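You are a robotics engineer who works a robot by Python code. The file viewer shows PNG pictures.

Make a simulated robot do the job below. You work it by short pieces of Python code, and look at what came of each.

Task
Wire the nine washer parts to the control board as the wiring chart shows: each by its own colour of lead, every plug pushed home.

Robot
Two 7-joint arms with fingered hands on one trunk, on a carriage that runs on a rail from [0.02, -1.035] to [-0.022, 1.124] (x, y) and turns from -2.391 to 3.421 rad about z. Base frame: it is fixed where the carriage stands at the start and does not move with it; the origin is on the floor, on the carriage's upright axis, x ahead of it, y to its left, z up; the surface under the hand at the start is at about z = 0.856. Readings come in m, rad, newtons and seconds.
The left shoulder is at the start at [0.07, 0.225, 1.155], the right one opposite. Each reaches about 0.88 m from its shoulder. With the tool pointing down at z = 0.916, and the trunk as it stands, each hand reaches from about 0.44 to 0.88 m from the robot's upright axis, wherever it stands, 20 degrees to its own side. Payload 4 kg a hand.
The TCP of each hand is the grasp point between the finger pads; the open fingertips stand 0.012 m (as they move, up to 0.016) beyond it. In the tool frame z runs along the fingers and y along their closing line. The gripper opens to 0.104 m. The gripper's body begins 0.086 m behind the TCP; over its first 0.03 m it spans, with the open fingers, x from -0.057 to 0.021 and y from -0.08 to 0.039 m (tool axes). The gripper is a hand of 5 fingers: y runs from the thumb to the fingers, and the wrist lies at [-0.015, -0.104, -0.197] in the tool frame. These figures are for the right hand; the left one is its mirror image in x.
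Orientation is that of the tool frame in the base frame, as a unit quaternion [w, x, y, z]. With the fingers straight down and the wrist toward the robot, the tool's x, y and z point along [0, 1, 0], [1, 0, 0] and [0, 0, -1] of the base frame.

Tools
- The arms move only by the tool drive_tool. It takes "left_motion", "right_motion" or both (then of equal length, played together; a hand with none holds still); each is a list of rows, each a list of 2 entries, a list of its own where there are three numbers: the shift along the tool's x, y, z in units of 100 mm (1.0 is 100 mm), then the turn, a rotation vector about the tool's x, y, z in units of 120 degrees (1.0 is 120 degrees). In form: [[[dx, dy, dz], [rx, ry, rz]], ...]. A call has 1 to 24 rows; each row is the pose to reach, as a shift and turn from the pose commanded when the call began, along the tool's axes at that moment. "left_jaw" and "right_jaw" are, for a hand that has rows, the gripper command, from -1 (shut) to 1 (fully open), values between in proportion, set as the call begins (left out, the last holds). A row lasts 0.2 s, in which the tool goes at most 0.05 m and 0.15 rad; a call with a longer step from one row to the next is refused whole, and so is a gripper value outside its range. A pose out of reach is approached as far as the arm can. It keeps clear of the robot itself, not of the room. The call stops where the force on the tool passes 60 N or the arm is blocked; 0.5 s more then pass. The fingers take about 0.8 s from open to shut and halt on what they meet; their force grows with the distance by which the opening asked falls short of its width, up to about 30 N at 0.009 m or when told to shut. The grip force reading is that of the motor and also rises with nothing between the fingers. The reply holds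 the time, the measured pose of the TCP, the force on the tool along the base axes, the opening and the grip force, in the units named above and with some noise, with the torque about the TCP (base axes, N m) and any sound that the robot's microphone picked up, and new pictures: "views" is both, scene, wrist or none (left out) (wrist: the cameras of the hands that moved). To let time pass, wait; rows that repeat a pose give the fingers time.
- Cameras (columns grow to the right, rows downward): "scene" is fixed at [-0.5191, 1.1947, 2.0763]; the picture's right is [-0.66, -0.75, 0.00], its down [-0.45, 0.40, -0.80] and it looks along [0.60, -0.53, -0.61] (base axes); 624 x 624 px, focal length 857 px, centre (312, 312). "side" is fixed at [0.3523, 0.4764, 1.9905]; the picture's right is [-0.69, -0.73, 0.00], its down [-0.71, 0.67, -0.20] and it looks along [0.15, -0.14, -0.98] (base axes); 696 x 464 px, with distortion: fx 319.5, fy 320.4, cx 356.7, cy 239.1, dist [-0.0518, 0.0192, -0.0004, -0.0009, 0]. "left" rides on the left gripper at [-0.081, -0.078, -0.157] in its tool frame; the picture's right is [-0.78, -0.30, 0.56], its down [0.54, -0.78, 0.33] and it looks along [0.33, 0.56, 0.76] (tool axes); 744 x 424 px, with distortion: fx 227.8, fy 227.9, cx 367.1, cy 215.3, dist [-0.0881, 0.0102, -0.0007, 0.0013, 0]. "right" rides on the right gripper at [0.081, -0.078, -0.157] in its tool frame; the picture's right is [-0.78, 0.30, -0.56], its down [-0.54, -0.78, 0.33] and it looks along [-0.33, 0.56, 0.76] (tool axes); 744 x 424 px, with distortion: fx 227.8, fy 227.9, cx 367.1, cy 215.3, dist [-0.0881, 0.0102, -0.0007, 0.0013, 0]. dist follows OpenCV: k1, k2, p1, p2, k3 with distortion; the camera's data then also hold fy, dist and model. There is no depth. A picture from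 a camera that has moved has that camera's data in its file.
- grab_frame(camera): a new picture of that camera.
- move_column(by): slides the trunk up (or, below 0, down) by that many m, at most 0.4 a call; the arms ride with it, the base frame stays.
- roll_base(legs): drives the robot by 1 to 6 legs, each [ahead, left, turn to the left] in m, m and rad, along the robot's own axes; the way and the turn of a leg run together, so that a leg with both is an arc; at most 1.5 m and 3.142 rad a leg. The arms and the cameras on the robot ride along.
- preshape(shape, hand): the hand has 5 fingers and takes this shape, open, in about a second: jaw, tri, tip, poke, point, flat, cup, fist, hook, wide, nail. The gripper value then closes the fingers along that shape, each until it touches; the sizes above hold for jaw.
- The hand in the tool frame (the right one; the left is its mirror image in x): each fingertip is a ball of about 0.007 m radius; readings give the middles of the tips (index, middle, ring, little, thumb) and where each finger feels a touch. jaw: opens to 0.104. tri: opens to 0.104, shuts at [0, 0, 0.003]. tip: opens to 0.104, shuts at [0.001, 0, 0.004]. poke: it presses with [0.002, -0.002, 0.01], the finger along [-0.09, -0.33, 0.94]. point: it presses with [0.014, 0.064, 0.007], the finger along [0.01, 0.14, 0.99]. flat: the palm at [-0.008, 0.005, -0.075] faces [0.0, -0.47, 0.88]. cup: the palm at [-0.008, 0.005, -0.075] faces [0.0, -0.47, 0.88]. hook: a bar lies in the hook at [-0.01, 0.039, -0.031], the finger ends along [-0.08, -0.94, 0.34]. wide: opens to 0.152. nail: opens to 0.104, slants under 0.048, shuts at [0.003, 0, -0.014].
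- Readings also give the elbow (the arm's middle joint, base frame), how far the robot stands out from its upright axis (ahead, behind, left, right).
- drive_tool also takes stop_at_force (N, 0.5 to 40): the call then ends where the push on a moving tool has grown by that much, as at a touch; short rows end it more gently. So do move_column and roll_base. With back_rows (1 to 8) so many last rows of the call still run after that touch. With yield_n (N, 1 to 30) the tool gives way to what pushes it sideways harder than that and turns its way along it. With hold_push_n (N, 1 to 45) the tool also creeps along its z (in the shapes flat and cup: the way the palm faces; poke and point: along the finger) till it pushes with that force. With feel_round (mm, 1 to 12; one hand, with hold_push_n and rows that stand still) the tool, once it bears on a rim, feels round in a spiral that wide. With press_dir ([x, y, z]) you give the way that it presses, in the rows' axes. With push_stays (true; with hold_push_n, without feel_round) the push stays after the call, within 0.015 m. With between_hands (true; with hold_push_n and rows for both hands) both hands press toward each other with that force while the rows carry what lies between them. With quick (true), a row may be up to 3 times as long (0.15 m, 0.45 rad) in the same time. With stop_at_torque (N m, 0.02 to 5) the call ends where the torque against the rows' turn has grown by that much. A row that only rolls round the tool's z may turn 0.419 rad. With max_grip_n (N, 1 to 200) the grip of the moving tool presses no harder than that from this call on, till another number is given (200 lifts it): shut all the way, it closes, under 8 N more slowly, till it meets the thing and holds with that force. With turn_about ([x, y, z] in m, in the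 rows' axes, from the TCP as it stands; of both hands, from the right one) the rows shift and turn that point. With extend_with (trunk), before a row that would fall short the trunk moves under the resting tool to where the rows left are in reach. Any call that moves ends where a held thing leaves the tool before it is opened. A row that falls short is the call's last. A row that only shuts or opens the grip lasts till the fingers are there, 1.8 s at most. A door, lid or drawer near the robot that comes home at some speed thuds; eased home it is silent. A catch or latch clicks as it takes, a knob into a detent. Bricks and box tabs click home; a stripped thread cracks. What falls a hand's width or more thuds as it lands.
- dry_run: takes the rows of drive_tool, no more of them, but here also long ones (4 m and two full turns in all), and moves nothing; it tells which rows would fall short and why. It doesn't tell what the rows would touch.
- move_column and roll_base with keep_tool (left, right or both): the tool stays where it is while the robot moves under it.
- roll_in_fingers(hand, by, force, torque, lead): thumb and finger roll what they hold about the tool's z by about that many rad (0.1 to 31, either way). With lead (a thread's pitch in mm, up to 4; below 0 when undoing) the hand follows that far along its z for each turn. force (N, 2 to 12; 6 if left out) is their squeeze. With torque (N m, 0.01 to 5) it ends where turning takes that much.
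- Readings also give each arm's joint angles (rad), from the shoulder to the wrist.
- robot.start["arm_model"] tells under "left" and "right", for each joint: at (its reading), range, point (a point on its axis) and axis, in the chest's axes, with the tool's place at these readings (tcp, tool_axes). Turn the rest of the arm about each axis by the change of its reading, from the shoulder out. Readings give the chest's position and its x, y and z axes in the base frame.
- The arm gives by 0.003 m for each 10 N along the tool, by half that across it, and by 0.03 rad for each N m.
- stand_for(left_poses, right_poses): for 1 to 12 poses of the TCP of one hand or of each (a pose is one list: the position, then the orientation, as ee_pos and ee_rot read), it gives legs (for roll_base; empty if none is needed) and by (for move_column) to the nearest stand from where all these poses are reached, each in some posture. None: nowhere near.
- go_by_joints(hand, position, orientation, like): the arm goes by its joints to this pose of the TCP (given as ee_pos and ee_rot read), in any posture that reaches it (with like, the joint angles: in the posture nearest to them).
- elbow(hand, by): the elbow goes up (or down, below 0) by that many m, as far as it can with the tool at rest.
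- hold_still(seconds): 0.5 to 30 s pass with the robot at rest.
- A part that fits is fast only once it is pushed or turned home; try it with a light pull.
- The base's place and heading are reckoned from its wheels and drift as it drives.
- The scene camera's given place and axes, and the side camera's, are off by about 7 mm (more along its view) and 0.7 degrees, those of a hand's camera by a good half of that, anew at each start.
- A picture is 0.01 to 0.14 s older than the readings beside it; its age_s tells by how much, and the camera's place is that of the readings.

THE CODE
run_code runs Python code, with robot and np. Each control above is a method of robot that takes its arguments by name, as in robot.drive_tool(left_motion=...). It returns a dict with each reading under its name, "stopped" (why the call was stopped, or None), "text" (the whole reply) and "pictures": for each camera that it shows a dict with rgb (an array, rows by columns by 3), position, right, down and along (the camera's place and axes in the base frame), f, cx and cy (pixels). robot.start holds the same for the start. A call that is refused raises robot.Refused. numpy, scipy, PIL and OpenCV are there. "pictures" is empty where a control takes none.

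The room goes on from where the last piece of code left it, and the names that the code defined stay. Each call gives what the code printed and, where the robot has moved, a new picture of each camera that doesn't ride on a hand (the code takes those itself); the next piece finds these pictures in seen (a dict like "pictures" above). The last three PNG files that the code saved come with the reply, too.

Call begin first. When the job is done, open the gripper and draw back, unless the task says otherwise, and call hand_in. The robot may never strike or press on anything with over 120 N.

Request:
begin()

```text
The code runs in /workdir/runs/start0.
time_s: 0.0
left_ee_pos: [0.4032, 0.4644, 1.1027]
left_ee_rot: [0.0, 0.707, 0.707, 0.0]
left_wrist_force: [-0.3, -0.5, 0.4]
left_moment: [0.0, -0.02, -0.01]
left_gripper_width: 0.1035
left_finger_force: 0.1
left_shape: jaw
left_fingertips: [[-0.0057, 0.0568, 0.0035], [0.0113, 0.0596, 0.0042], [0.0283, 0.0598, 0.0006], [0.0427, 0.0573, -0.0194], [0.0002, -0.0586, 0.0026]]
left_joint angles: [-0.117, 1.316, 0.831, 2.072, 1.433, -1.703, 0.309]
left_elbow: [0.0752, 0.5561, 1.085]
right_ee_pos: [0.5968, 0.0268, 1.1321]
right_ee_rot: [0.001, 0.707, 0.707, 0.0]
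right_wrist_force: [0.0, 0.0, -0.3]
right_moment: [0.0, 0.01, 0.02]
right_gripper_width: 0.1035
right_finger_force: 0.1
right_shape: jaw
right_fingertips: [[0.0059, 0.0579, 0.0033], [-0.0102, 0.0588, 0.004], [-0.0284, 0.0591, -0.0006], [-0.0426, 0.0571, -0.0192], [0.0002, -0.0584, 0.0019]]
right_joint angles: [1.78, 0.215, -1.323, 1.478, -2.011, 1.667, -1.951]
right_elbow: [0.3973, -0.2777, 1.2301]
trunk travel left (down, up): [-0.65, 0.29]
robot x, y, heading: [-0.0004, -0.0001, 0.001]
stands out: [0.673, 0.228, 1.347, 1.258]
chest position: [-0.0006, -0.0001, 1.1551]
chest axes: [[1.0, 0.0, 0.0], [0.0, 1.0, 0.0], [0.0, 0.0, 1.0]]
at 0 s; pictures: scene, side
```

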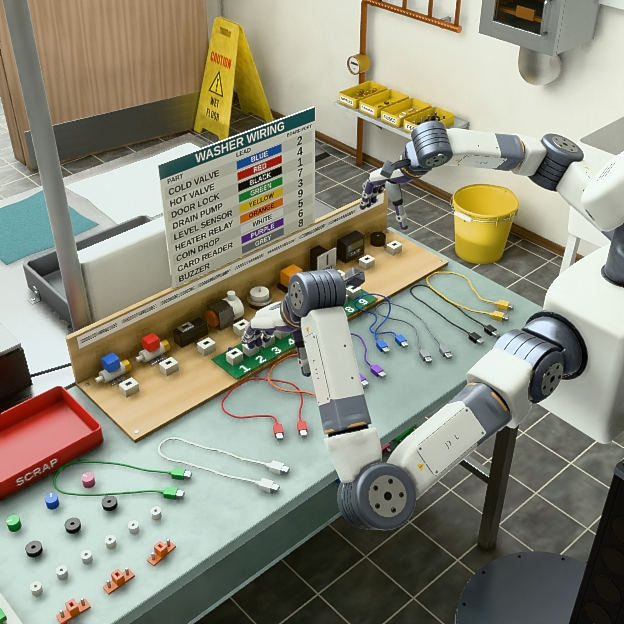

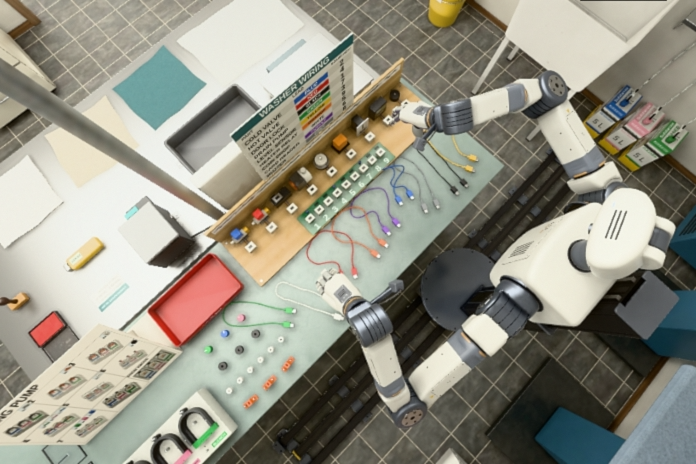

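```python
from PIL import Image
import cv2, json
print(robot.start.keys())
print(robot.start['arm_model'])
pics={}
for c in ['scene','side','left','right']:
    r=robot.grab_frame(camera=c)
    p=r['pictures'][c]; pics[c]=p
    print(c,{k:v for k,v in p.items() if k!='rgb'})
def save(img,name,s=1,box=None):
    im=Image.fromarray(img)
    if box: im=im.crop(box)
    if s!=1: im=im.resize((int(im.width*s),int(im.height*s)),Image.LANCZOS)
    im.save(name)
save(pics['scene']['rgb'],'a.png',4,(140,90,400,330))
save(pics['left']['rgb'],'b.png',2)
save(pics['right']['rgb'],'c.png',2)
```

```text
dict_keys(['stopped', 'text', 'time_s', 'left_ee_pos', 'left_ee_rot', 'left_wrist_force', 'left_moment', 'left_gripper_width', 'left_finger_force', 'left_shape', 'left_fingertips', 'left_joint angles', 'left_elbow', 'right_ee_pos', 'right_ee_rot', 'right_wrist_force', 'right_moment', 'right_gripper_width', 'right_finger_force', 'right_shape', 'right_fingertips', 'right_joint angles', 'right_elbow', 'trunk travel left (down, up)', 'robot x, y, heading', 'stands out', 'chest position', 'chest axes', 'pictures', 'arm_model'])
{'left': {'at': [-0.11676, 1.3165, 0.83008, 2.07188, 1.43379, -1.70292, 0.30945], 'range': [[-1.15192, 2.96706], [-0.40143, 2.56563], [-2.56563, 2.56563], [0.03491, 2.51327], [-2.86234, 2.86234], [-2.00713, 2.00713], [-3.00197, 3.00197]], 'point': [[0.07, 0.155, 0.0], [0.07, 0.225, 0.0], [0.067, 0.3237, -0.0255], [0.0751, 0.5578, -0.0723], [0.1509, 0.5456, -0.0017], [0.2977, 0.4798, 0.1448], [0.3308, 0.4799, 0.1009]], 'axis': [[0.0, -1.0, 0.0], [0.9932, 0.0, -0.1165], [0.0293, -0.9678, 0.2498], [0.6569, -0.1697, -0.7346], [-0.6748, 0.3022, -0.6733], [-0.2433, -0.9524, -0.1836], [-0.6017, -0.0002, 0.7987]], 'slides': [False, False, False, False, False, False, False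], 'tcp': [0.4022, 0.4649, -0.0524], 'tool_axes': [[0.0001, 1.0, 0.0004], [1.0, -0.0001, -0.0001], [-0.0001, 0.0004, -1.0]]}, 'right': {'at': [1.77971, 0.21398, -1.32366, 1.47882, -2.0101, 1.66679, -1.95198], 'range': [[-1.15192, 2.96706], [-0.40143, 2.56563], [-2.56563, 2.56563], [0.03491, 2.51327], [-2.86234, 2.86234], [-2.00713, 2.00713], [-3.00197, 3.00197]], 'point': [[0.07, -0.155, 0.0], [0.07, -0.225, 0.0], [0.1675, -0.2467, 0.0207], [0.398, -0.2783, 0.0746], [0.4411, -0.1896, 0.1088], [0.4928, 0.0114, 0.1739], [0.5259, 0.0115, 0.13]], 'axis': [[0.0, -1.0, 0.0], [0.2075, 0.0, -0.9782], [0.9559, -0.2124, 0.2027], [-0.252, -0.2391, 0.9377], [0.2378, 0.924, 0.2995], [-0.7418, 0.3718, -0.5581], [0.6014, 0.0005, -0.799]], 'slides': [False, False, False, False, False, False, False], 'tcp': [0.5972, 0.0265, -0.0234], 'tool_axes': [[-0.0005, 1.0, 0.0002], [1.0, 0.0005, -0.0005], [-0.0005, 0.0002, -1.0]]}}
scene {'position': array([-0.5191,  1.1947,  2.0763]), 'right': array([-0.6628, -0.7488,  0.    ]), 'down': array([-0.4539,  0.4017, -0.7954]), 'along': array([ 0.5956, -0.5271, -0.6061]), 'f': 857.2, 'cx': 312.0, 'cy': 312.0, 'age_s': 0.016}
side {'position': array([0.3523, 0.4764, 1.9905]), 'right': array([-0.6877, -0.726 ,  0.    ]), 'down': array([-0.7108,  0.6734, -0.2032]), 'along': array([ 0.1475, -0.1398, -0.9791]), 'f': 319.5, 'cx': 356.7, 'cy': 239.1, 'fy': 320.4, 'dist': array([-0.0518,  0.0192, -0.0004, -0.0009,  0.    ]), 'model': 'radial', 'age_s': 0.03}
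left {'position': array([0.3239, 0.3842, 1.2585]), 'right': array([-0.2968, -0.7753, -0.5575]), 'down': array([-0.7762,  0.5359, -0.3319]), 'along': array([ 0.5561,  0.3342, -0.7609]), 'f': 227.8, 'cx': 367.1, 'cy': 215.3, 'fy': 227.9, 'dist': array([-0.0881,  0.0102, -0.0007,  0.0013,  0.    ]), 'model': 'radial', 'age_s': 0.045}
right {'position': array([0.5188, 0.1076, 1.2883]), 'right': array([ 0.2975, -0.7761,  0.556 ]), 'down': array([-0.7768, -0.5354, -0.3317]), 'along': array([ 0.5551, -0.3332, -0.7621]), 'f': 227.8, 'cx': 367.1, 'cy': 215.3, 'fy': 227.9, 'dist': array([-0.0881,  0.0102, -0.0007,  0.0013,  0.    ]), 'model': 'radial', 'age_s': 0.043}
at 0 s; pictures: a.png, b.png, c.png
```

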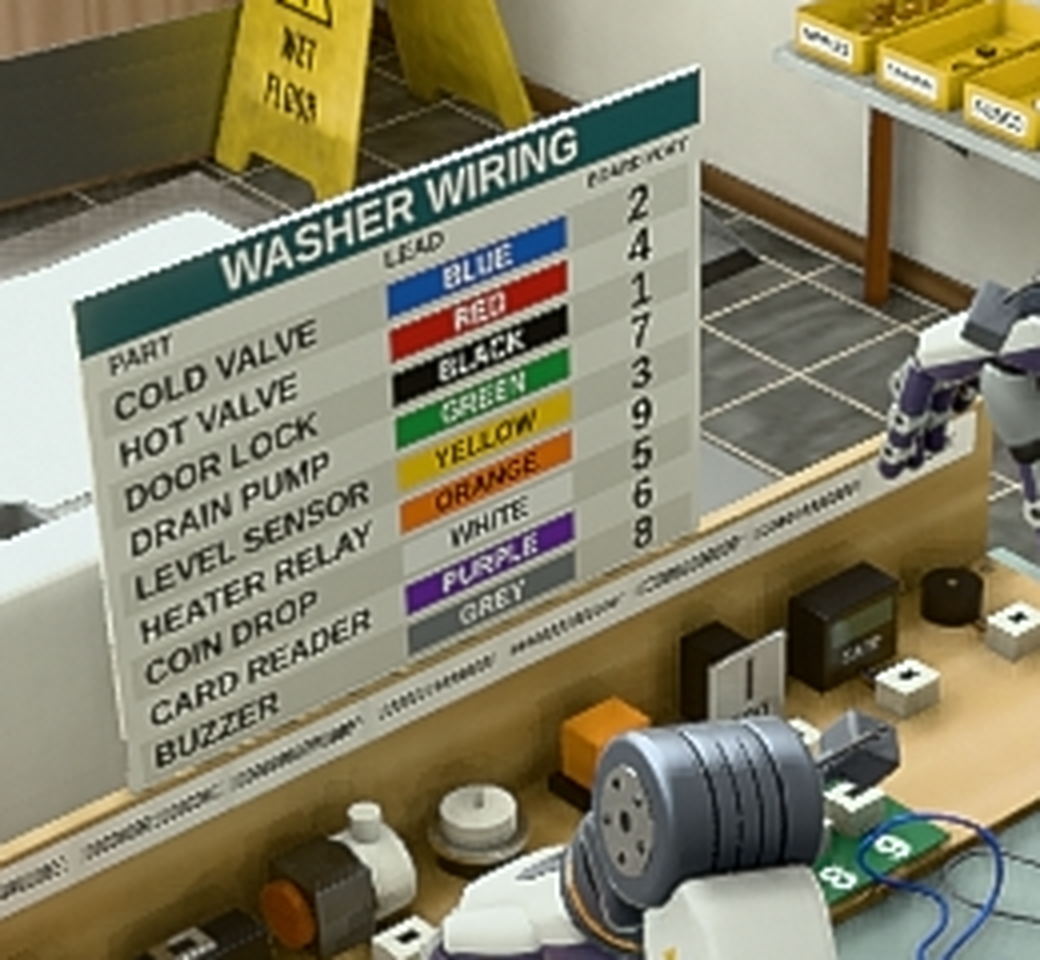

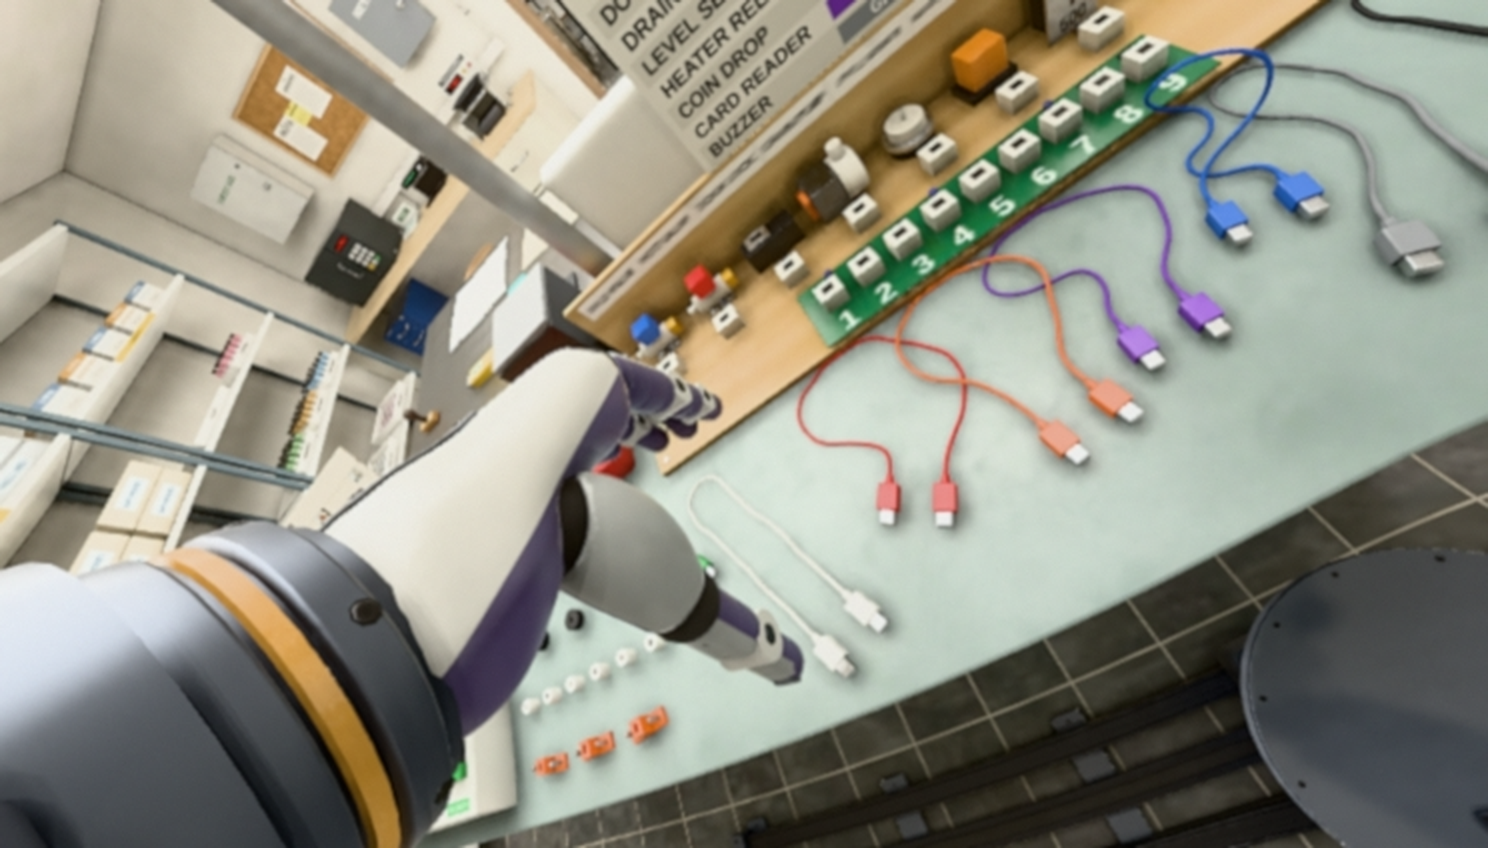

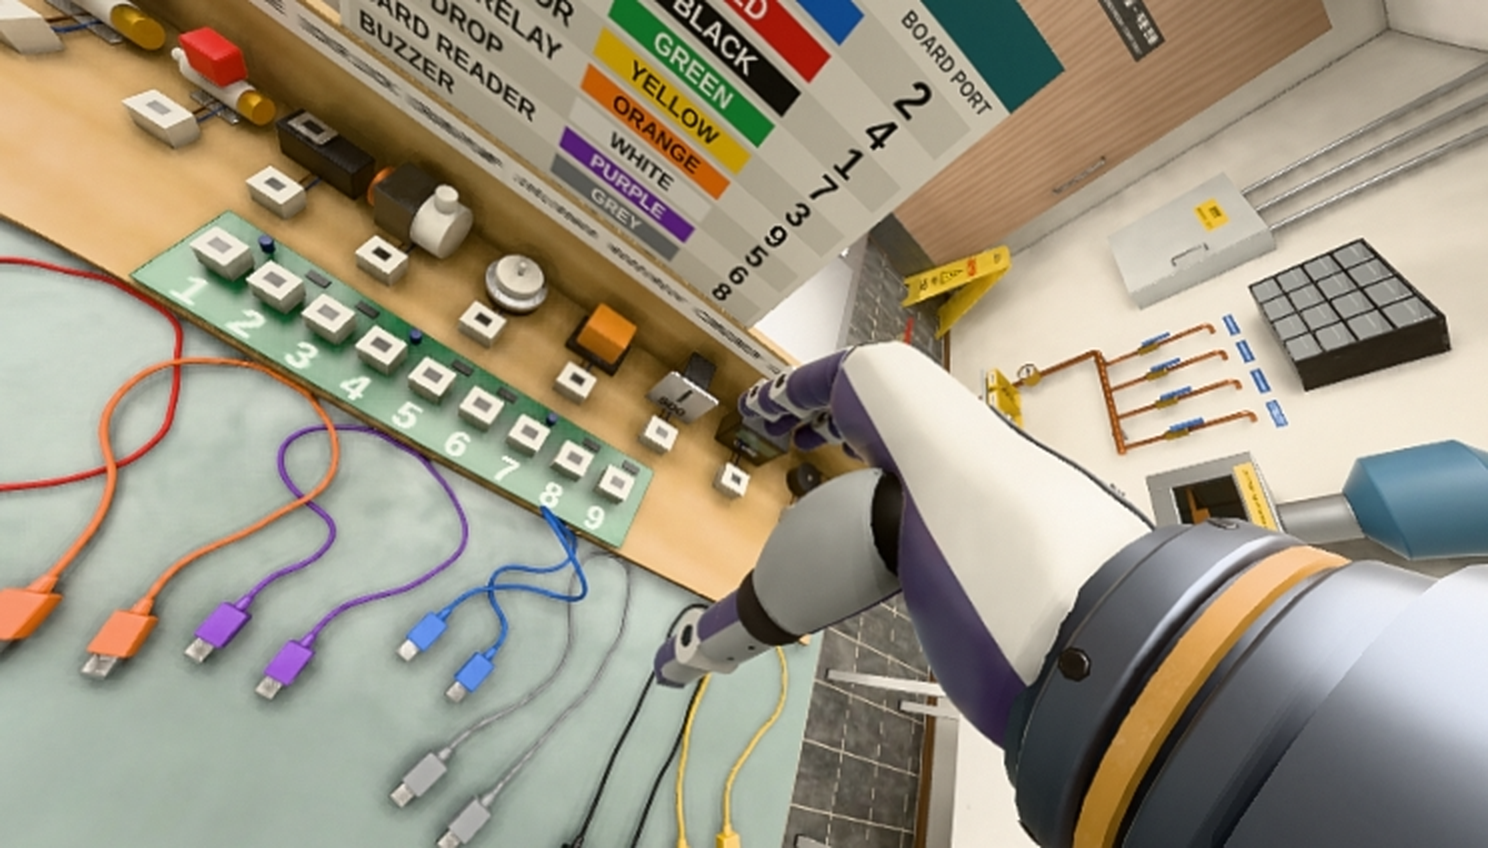

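```python
import time
from scipy.spatial.transform import Rotation as Rot, Slerp
np.set_printoptions(precision=4,suppress=True,linewidth=150)
def q2R(q): return Rot.from_quat([q[1],q[2],q[3],q[0]]).as_matrix()
def R2q(R):
    q=Rot.from_matrix(R).as_quat(); return [float(q[3]),float(q[0]),float(q[1]),float(q[2])]
def camK(p): return np.array([[p['f'],0,p['cx']],[0,p.get('fy',p['f']),p['cy']],[0,0,1.]])
def camD(p): return np.array(p.get('dist',np.zeros(5)),float)
def camR(p):
    M=np.array([p['right'],p['down'],p['along']],float).T
    U,_,Vt=np.linalg.svd(M); return U@Vt
def ray(p,uv):
    uv=np.array(uv,float).reshape(-1,1,2)
    n=cv2.undistortPointsIter(uv,camK(p),camD(p),None,None,(cv2.TERM_CRITERIA_COUNT|cv2.TERM_CRITERIA_EPS,100,1e-10)).reshape(-1,2)
    d=np.c_[n,np.ones(len(n))]@camR(p).T
    return d/np.linalg.norm(d,axis=1,keepdims=True)
def onz(p,uv,z):
    d=ray(p,uv); o=np.array(p['position'])
    return np.squeeze(o+d*((z-o[2])/d[:,2:3]))
def proj(p,X):
    X=np.array(X,float).reshape(-1,3)
    c=(X-np.array(p['position']))@camR(p)
    x=c[:,0]/c[:,2]; y=c[:,1]/c[:,2]
    k1,k2,p1,p2,k3=camD(p); r2=x*x+y*y; g=1+k1*r2+k2*r2**2+k3*r2**3
    xd=x*g+2*p1*x*y+p2*(r2+2*x*x); yd=y*g+p1*(r2+2*y*y)+2*p2*x*y
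    K=camK(p); uv=np.c_[K[0,0]*xd+K[0,2],K[1,1]*yd+K[1,2]]
    uv[c[:,2]<=0.005]=-1e4
    return uv
def tri(obs):
    A=np.zeros((3,3));b=np.zeros(3)
    for p,uv in obs:
        d=ray(p,uv)[0]; M=np.eye(3)-np.outer(d,d); A+=M; b+=M@np.array(p['position'])
    X=np.linalg.solve(A,b)
    return X,[float(np.linalg.norm(proj(p,X)[0]-uv)) for p,uv in obs]
def ortho(p,x0,x1,y0,y1,z,res=0.0005,grid=0.05):
    # picture up = +x, left = +y
    xs=np.arange(x1,x0,-res); ys=np.arange(y1,y0,-res)
    X,Y=np.meshgrid(xs,ys,indexing='ij')
    uv=proj(p,np.c_[X.ravel(),Y.ravel(),np.full(X.size,z)]).reshape(X.shape+(2,)).astype(np.float32)
    im=cv2.remap(np.ascontiguousarray(p['rgb']),uv[...,0],uv[...,1],cv2.INTER_CUBIC)
    if grid:
        for x in np.arange(np.ceil(x0/grid)*grid,x1,grid):
            r=int(round((x1-x)/res)); cv2.line(im,(0,r),(12,r),(255,0,255),1); cv2.putText(im,'%.3f'%x,(14,r+4),0,0.4,(255,0,255),1)
            for y in np.arange(np.ceil(y0/grid)*grid,y1,grid):
                c=int(round((y1-y)/res)); cv2.drawMarker(im,(c,r),(255,0,255),0,7,1)
        for y in np.arange(np.ceil(y0/grid)*grid,y1,grid):
            c=int(round((y1-y)/res)); cv2.putText(im,'%.3f'%y,(c-18,12),0,0.4,(255,0,255),1)
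    return im
L,Rr=pics['left'],pics['right']
for n,a,b in [('p1',(830,289),(220,246)),('p5',(980,177),(432,375)),('p9',(1146,52),(617,482)),('door',(791,265),(275,186)),('heater',(1017,87),(575,380)),('orangeplug',(1110,395),(122,633)),('purple',(1203,310),(287,661))]:
    print(n,tri([(L,np.array(a)/2),(Rr,np.array(b)/2)]))
save(ortho(pics['side'],0.3,0.95,-0.4,0.9,0.86,0.001,0.1),'a.png')
save(ortho(L,0.3,0.95,-0.4,0.9,0.86,0.001,0.1),'b.png')
save(ortho(Rr,0.3,0.95,-0.4,0.9,0.86,0.001,0.1),'c.png')
```

```text
p1 (array([0.6761, 0.3852, 0.8892]), [0.4432588438271904, 0.6471351179312499])
p5 (array([0.6812, 0.2067, 0.8851]), [0.4478557331726856, 0.5130170344159624])
p9 (array([0.6856, 0.0252, 0.8844]), [0.10111033621607039, 0.0868286365833768])
door (array([0.7493, 0.4054, 0.8843]), [0.3262525598029578, 0.4865757783912475])
heater (array([0.7569, 0.1088, 0.8808]), [0.3594573063753812, 0.3705785007521535])
orangeplug (array([0.4391, 0.2572, 0.8629]), [1.2768343658372492, 1.4214498931470394])
purple (array([0.4591, 0.1686, 0.8625]), [0.3846736696673562, 0.3628746445557795])
at 0 s; pictures: a.png, b.png, c.png
```

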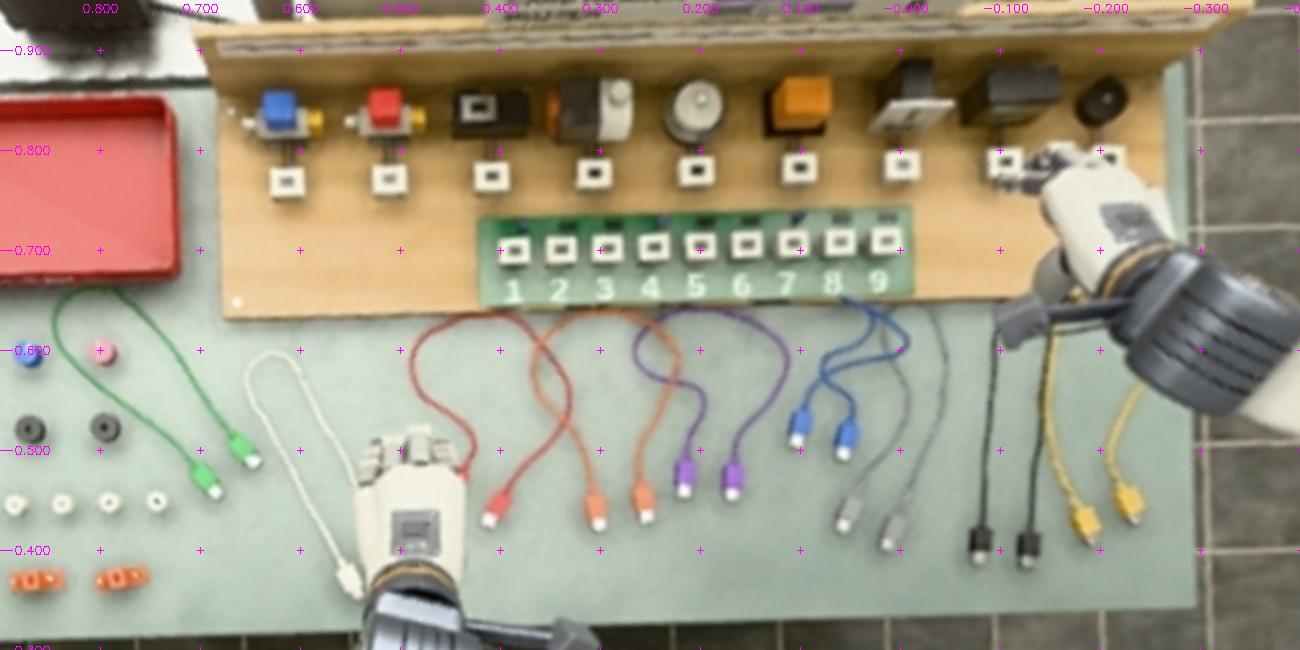

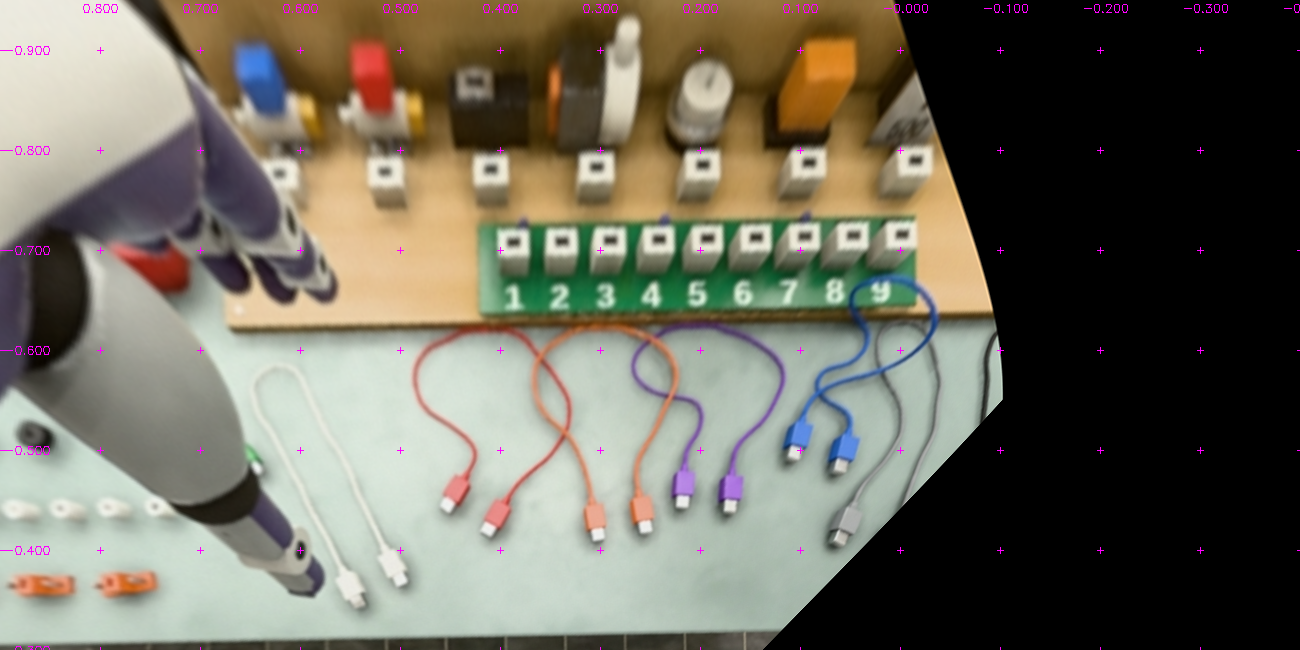

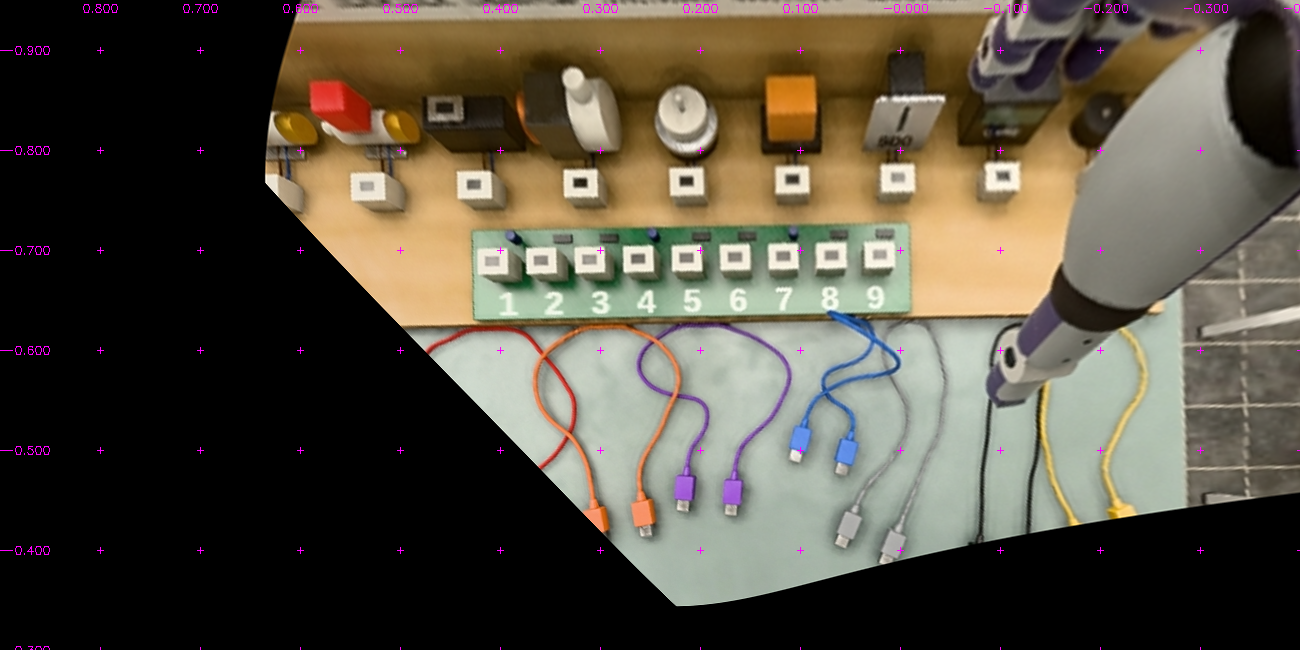

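```python
S=dict(robot.start)
def upd(r):
    global S
    S=r; return r
Z=[[[0,0,0],[0,0,0]]]
for sh in ['tri','nail','tip']:
    r=upd(robot.preshape(shape=sh,hand='right'))
    print(sh,'open',r['right_gripper_width'],r['right_fingertips'])
    for j in [-0.3,-0.62]:
        r=upd(robot.drive_tool(right_motion=Z*3,right_jaw=j,views='wrist'))
        print(sh,j,r['right_gripper_width'],r['right_fingertips'])
    pics[sh]=r['pictures']['right']
    pics[sh+'s']=robot.grab_frame(camera='scene')['pictures']['scene']
print(r['text'])
im=np.hstack([pics[s]['rgb'][100:400,280:560] for s in ['tri','nail','tip']])
save(im,'a.png',2)
im=np.hstack([pics[s+'s']['rgb'][110:250,340:480] for s in ['tri','nail','tip']])
save(im,'b.png',4)
```

```text
tri open 0.1022 [[0.0074, 0.0579, 0.0033], [-0.0091, 0.0585, 0.0038], [-0.0257, -0.0078, -0.0495], [-0.0366, -0.0091, -0.0551], [0.0002, -0.0584, 0.0019]]
tri -0.3 0.0355 [[0.0091, 0.0245, 0.0035], [-0.0093, 0.0243, 0.0039], [-0.0244, -0.0074, -0.055], [-0.0356, -0.0081, -0.0628], [0.0002, -0.0265, 0.0033]]
tri -0.62 0.0209 [[0.0093, 0.0171, 0.0042], [-0.0089, 0.0166, 0.0039], [-0.0248, -0.007, -0.0559], [-0.036, -0.0093, -0.061], [-0.0004, -0.0171, 0.0032]]
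nail open 0.0963 [[0.0007, 0.0561, 0.0024], [-0.0088, -0.0028, -0.0446], [-0.026, -0.0069, -0.055], [-0.0369, -0.0091, -0.0614], [-0.0001, -0.0592, 0.0014]]
nail -0.3 0.0368 [[0.0017, 0.0259, -0.0136], [-0.0088, -0.0045, -0.0472], [-0.026, -0.0069, -0.055], [-0.0369, -0.0076, -0.0623], [0.0013, -0.0251, -0.0147]]
nail -0.62 0.0192 [[0.0031, 0.0173, -0.0135], [-0.0088, -0.0045, -0.0472], [-0.026, -0.0069, -0.055], [-0.0362, -0.0082, -0.0616], [0.0033, -0.0178, -0.015]]
tip open 0.0908 [[-0.0007, 0.0569, 0.0023], [-0.0088, -0.0045, -0.0472], [-0.026, -0.0069, -0.055], [-0.0362, -0.0082, -0.0616], [0.0005, -0.0579, 0.0018]]
tip -0.3 0.0359 [[0.0001, 0.0249, 0.0042], [-0.0088, -0.0045, -0.0472], [-0.0245, -0.0071, -0.0556], [-0.0362, -0.0082, -0.0616], [0.0003, -0.0262, 0.0026]]
tip -0.62 0.0192 [[-0.0005, 0.0171, 0.0044], [-0.0088, -0.0045, -0.0472], [-0.0245, -0.0071, -0.0556], [-0.0362, -0.0082, -0.0616], [0.0, -0.0186, 0.0028]]
time_s: 12.5
left_ee_pos: [0.4032, 0.4644, 1.1027]
left_ee_rot: [0.0, 0.707, 0.707, 0.0]
left_wrist_force: [0.5, -0.1, 0.0]
left_mean force: [-0.08, -0.1, 0.25]
left_moment: [0.03, 0.0, 0.0]
left_gripper_width: 0.1035
left_finger_force: 0.1
left_shape: jaw
left_fingertips: [[-0.0057, 0.0568, 0.0035], [0.0113, 0.0596, 0.0042], [0.0283, 0.0598, 0.0006], [0.0427, 0.0573, -0.0194], [0.0002, -0.0586, 0.0026]]
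left_joint angles: [-0.117, 1.316, 0.831, 2.072, 1.433, -1.703, 0.309]
left_elbow: [0.0752, 0.5561, 1.085]
right_ee_pos: [0.5968, 0.0267, 1.1321]
right_ee_rot: [0.001, 0.707, 0.707, 0.0]
right_wrist_force: [0.5, 0.0, -0.1]
right_mean force: [-0.02, -0.21, -0.05]
right_moment: [0.01, -0.01, -0.02]
right_gripper_width: 0.0192
right_finger_force: 0.0
right_shape: tip
right_fingertips: [[-0.0005, 0.0171, 0.0044], [-0.0088, -0.0045, -0.0472], [-0.0245, -0.0071, -0.0556], [-0.0362, -0.0082, -0.0616], [0.0, -0.0186, 0.0028]]
right_joint angles: [1.78, 0.215, -1.323, 1.478, -2.011, 1.667, -1.951]
right_elbow: [0.3973, -0.2777, 1.2301]
right joints allow a turn about the tool's z of: [1.396, -0.873]
trunk travel left (down, up): [-0.65, 0.29]
robot x, y, heading: [-0.0004, -0.0001, 0.001]
stands out: [0.64, 0.228, 1.347, 1.258]
chest position: [-0.0006, -0.0001, 1.1551]
chest axes: [[1.0, 0.0, 0.0], [0.0, 1.0, 0.0], [0.0, 0.0, 1.0]]
at 13 s; pictures: scene, side, a.png, b.png
```

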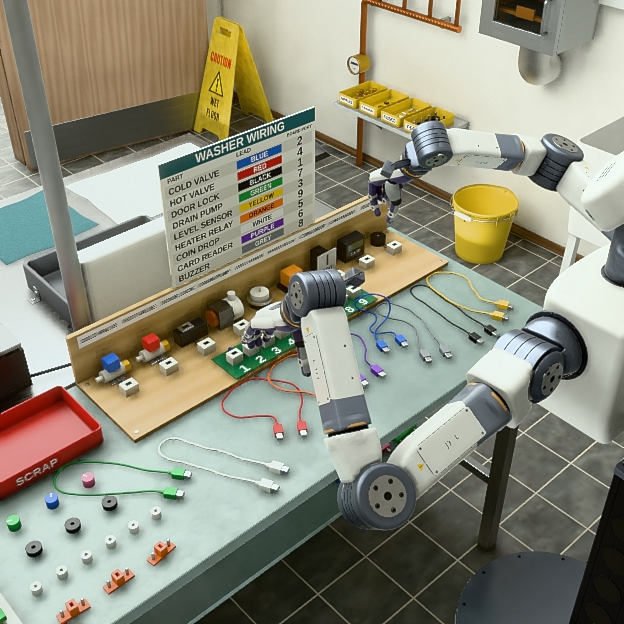

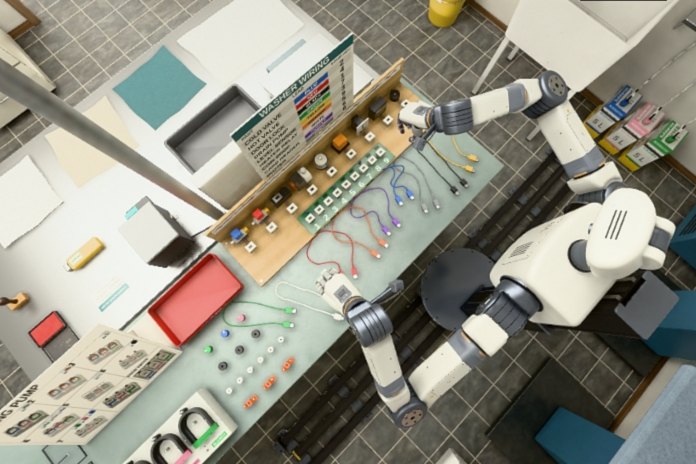

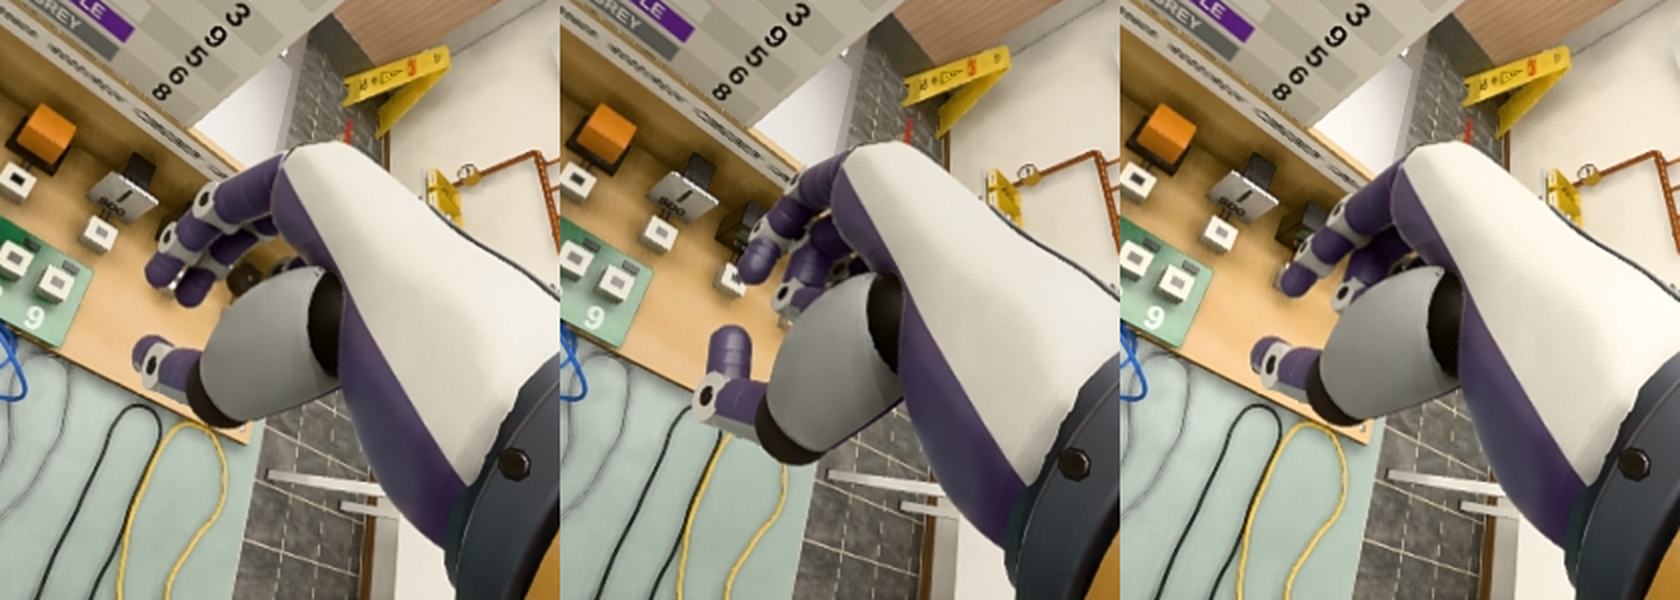

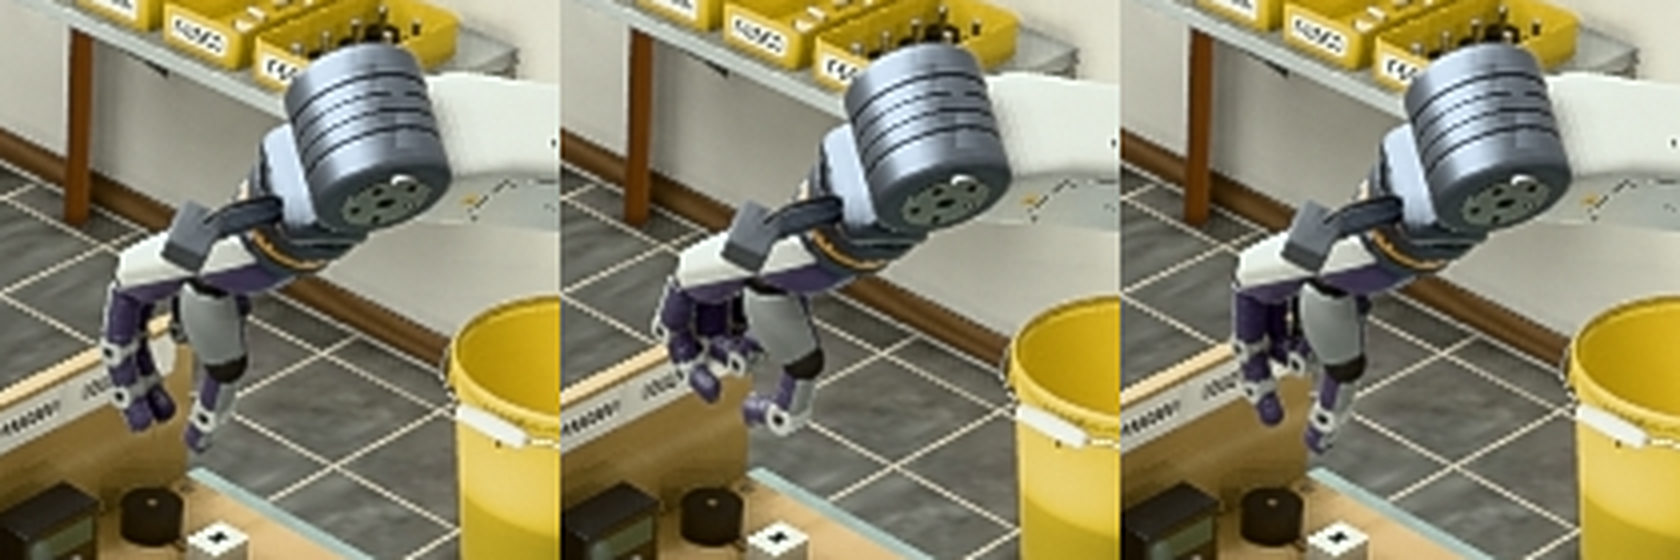

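```python
def pose(h,r=None):
    r=r or S
    return np.array(r[h+'_ee_pos'],float),q2R(r[h+'_ee_rot'])
def mkrows(p0,R0,way,step=0.04,astep=0.13):
    # way: list of (p,R) -> absolute poses interpolated
    out=[];pc,Rc=p0,R0
    for p,R in way:
        p=np.array(p,float)
        rv=Rot.from_matrix(Rc.T@R).as_rotvec()
        n=max(1,int(np.ceil(max(np.linalg.norm(p-pc)/step,np.linalg.norm(rv)/astep))))
        for i in range(1,n+1):
            out.append((pc+(p-pc)*i/n,Rc@Rot.from_rotvec(rv*i/n).as_matrix()))
        pc,Rc=p,R
    return out
def rel(p0,R0,ps):
    return [[(R0.T@(p-p0)/0.1).tolist(),(Rot.from_matrix(R0.T@R).as_rotvec()/np.radians(120)).tolist()] for p,R in ps]
def brief(h,r=None):
    r=r or S
    print(h,'t',r['time_s'],'pos',r[h+'_ee_pos'],'F',r.get(h+'_mean force',r[h+'_wrist_force']),'M',r[h+'_moment'],'w',r[h+'_gripper_width'],'ff',r[h+'_finger_force'],'stop',r['stopped'])
def extra(r=None):
    r=r or S
    skip=('time_s','left_ee','right_ee','left_wrist','right_wrist','left_mo','right_mo','left_gr','right_gr','left_fing','right_fing','left_sh','right_sh','left_j','right_j','left_el','right_el','trunk tr','robot x','stands out','chest','left_mean','right_mean','left joints','right joints')
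    for l in r['text'].split('\n'):
        if not l.startswith(skip): print('   >',l)
def path(h,way,jaw=None,step=0.04,astep=0.13,hold=0,quiet=False,**kw):
    p0,R0=pose(h)
    ps=mkrows(p0,R0,way,step,astep); ps+= [ps[-1]]*hold
    while ps:
        n=min(len(ps),22); ch,ps=ps[:n],ps[n:]
        a={h+'_motion':rel(p0,R0,ch)}
        if jaw is not None: a[h+'_jaw']=jaw
        r=upd(robot.drive_tool(**a,**kw))
        p0,R0=pose(h)
        if r['stopped']: break
        if np.linalg.norm(p0-ch[-1][0])>0.01: print('SHORT',p0,ch[-1][0]); break
    if not quiet: brief(h); extra()
    return r
def move(h,p,R=None,**kw):
    if R is None: R=pose(h)[1]
    return path(h,[(p,R)],**kw)
def dry(h,way):
    p0,R0=pose(h)
    return robot.dry_run(**{h+'_motion':rel(p0,R0,way)})
FR=[]
def snap(c):
    r=robot.grab_frame(camera=c); p=r['pictures'][c]
    if c in('left','right'):
        p['tp'],p['tR']=pose(c,r if c+'_ee_pos' in r else S); p['hand']=c
    p['id']=len(FR); FR.append(p); return p
def RX(a): return Rot.from_euler('x',a,degrees=True).as_matrix()
def RY(a): return Rot.from_euler('y',a,degrees=True).as_matrix()
def RZ(a): return Rot.from_euler('z',a,degrees=True).as_matrix()
R0=np.array([[0,1,0],[1,0,0],[0,0,-1.]])
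r=robot.grab_frame(camera='right'); print(r.keys())
print(dry('right',[([0.56,0.05,0.98],R0)])['text'])
```

```text
dict_keys(['stopped', 'text', 'taken', 'pictures'])
every row is in reach
right fingertips at the last pose, as now bent (base frame): [[0.577, 0.05, 0.976], [0.556, 0.041, 1.027], [0.553, 0.025, 1.036], [0.552, 0.014, 1.042], [0.542, 0.05, 0.977]]
at 13 s; pictures: scene, side
```

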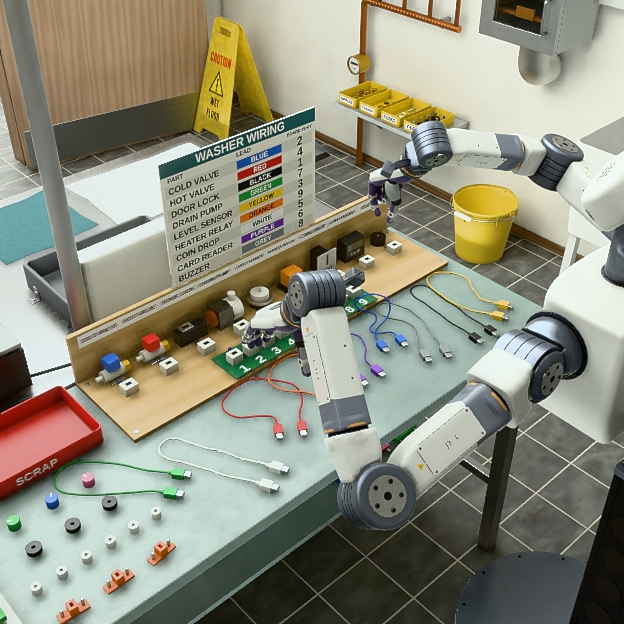

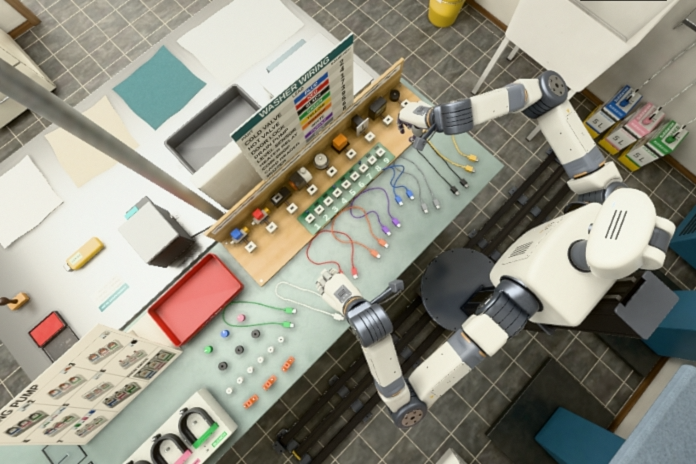

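```python
def look(p,target,up=(0,0,1),fov=30,size=800):
    # virtual pinhole view from camera p toward target
    o=np.array(p['position']); a=np.array(target,float)-o; a/=np.linalg.norm(a)
    r=np.cross(a,np.array(up,float)); r/=np.linalg.norm(r); d=np.cross(a,r)
    f=size/2/np.tan(np.radians(fov/2))
    u,v=np.meshgrid(np.arange(size)-size/2,np.arange(size)-size/2)
    D=a+u[...,None]/f*r+v[...,None]/f*d
    uv=proj(p,o+D.reshape(-1,3)).reshape(size,size,2).astype(np.float32)
    im=cv2.remap(np.ascontiguousarray(p['rgb']),uv[...,0],uv[...,1],cv2.INTER_CUBIC)
    return {'rgb':im,'position':o,'right':r,'down':d,'along':a,'f':f,'cx':size/2,'cy':size/2}
move('right',[0.52,0.0,0.95],RX(-25)@R0)
p1=snap('right'); print(p1['position'])
save(p1['rgb'],'a.png',2)
move('right',[0.72,-0.04,0.97],RX(-30)@R0)
p2=snap('right'); print(p2['position'])
save(p2['rgb'],'b.png',2)
save(np.hstack([look(p1,[0.47,0.17,0.86],(1,0,0),40)['rgb'],look(p2,[0.71,0.1,0.885],(1,0,0),40)['rgb']]),'c.png')
```

```text
right t 14.0 pos [0.5187, -0.001, 0.9465] F [0.7, 0.6, -0.3] M [0.0, 0.0, 0.01] w 0.0192 ff 0.1 stop None
[0.4413 0.1397 1.0543]
right t 15.7 pos [0.7235, -0.0356, 0.9733] F [0.2, -0.3, 0.0] M [0.0, -0.04, -0.04] w 0.0192 ff 0.1 stop None
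[0.6459 0.1124 1.0685]
at 16 s; pictures: scene, side, a.png, b.png, c.png
```

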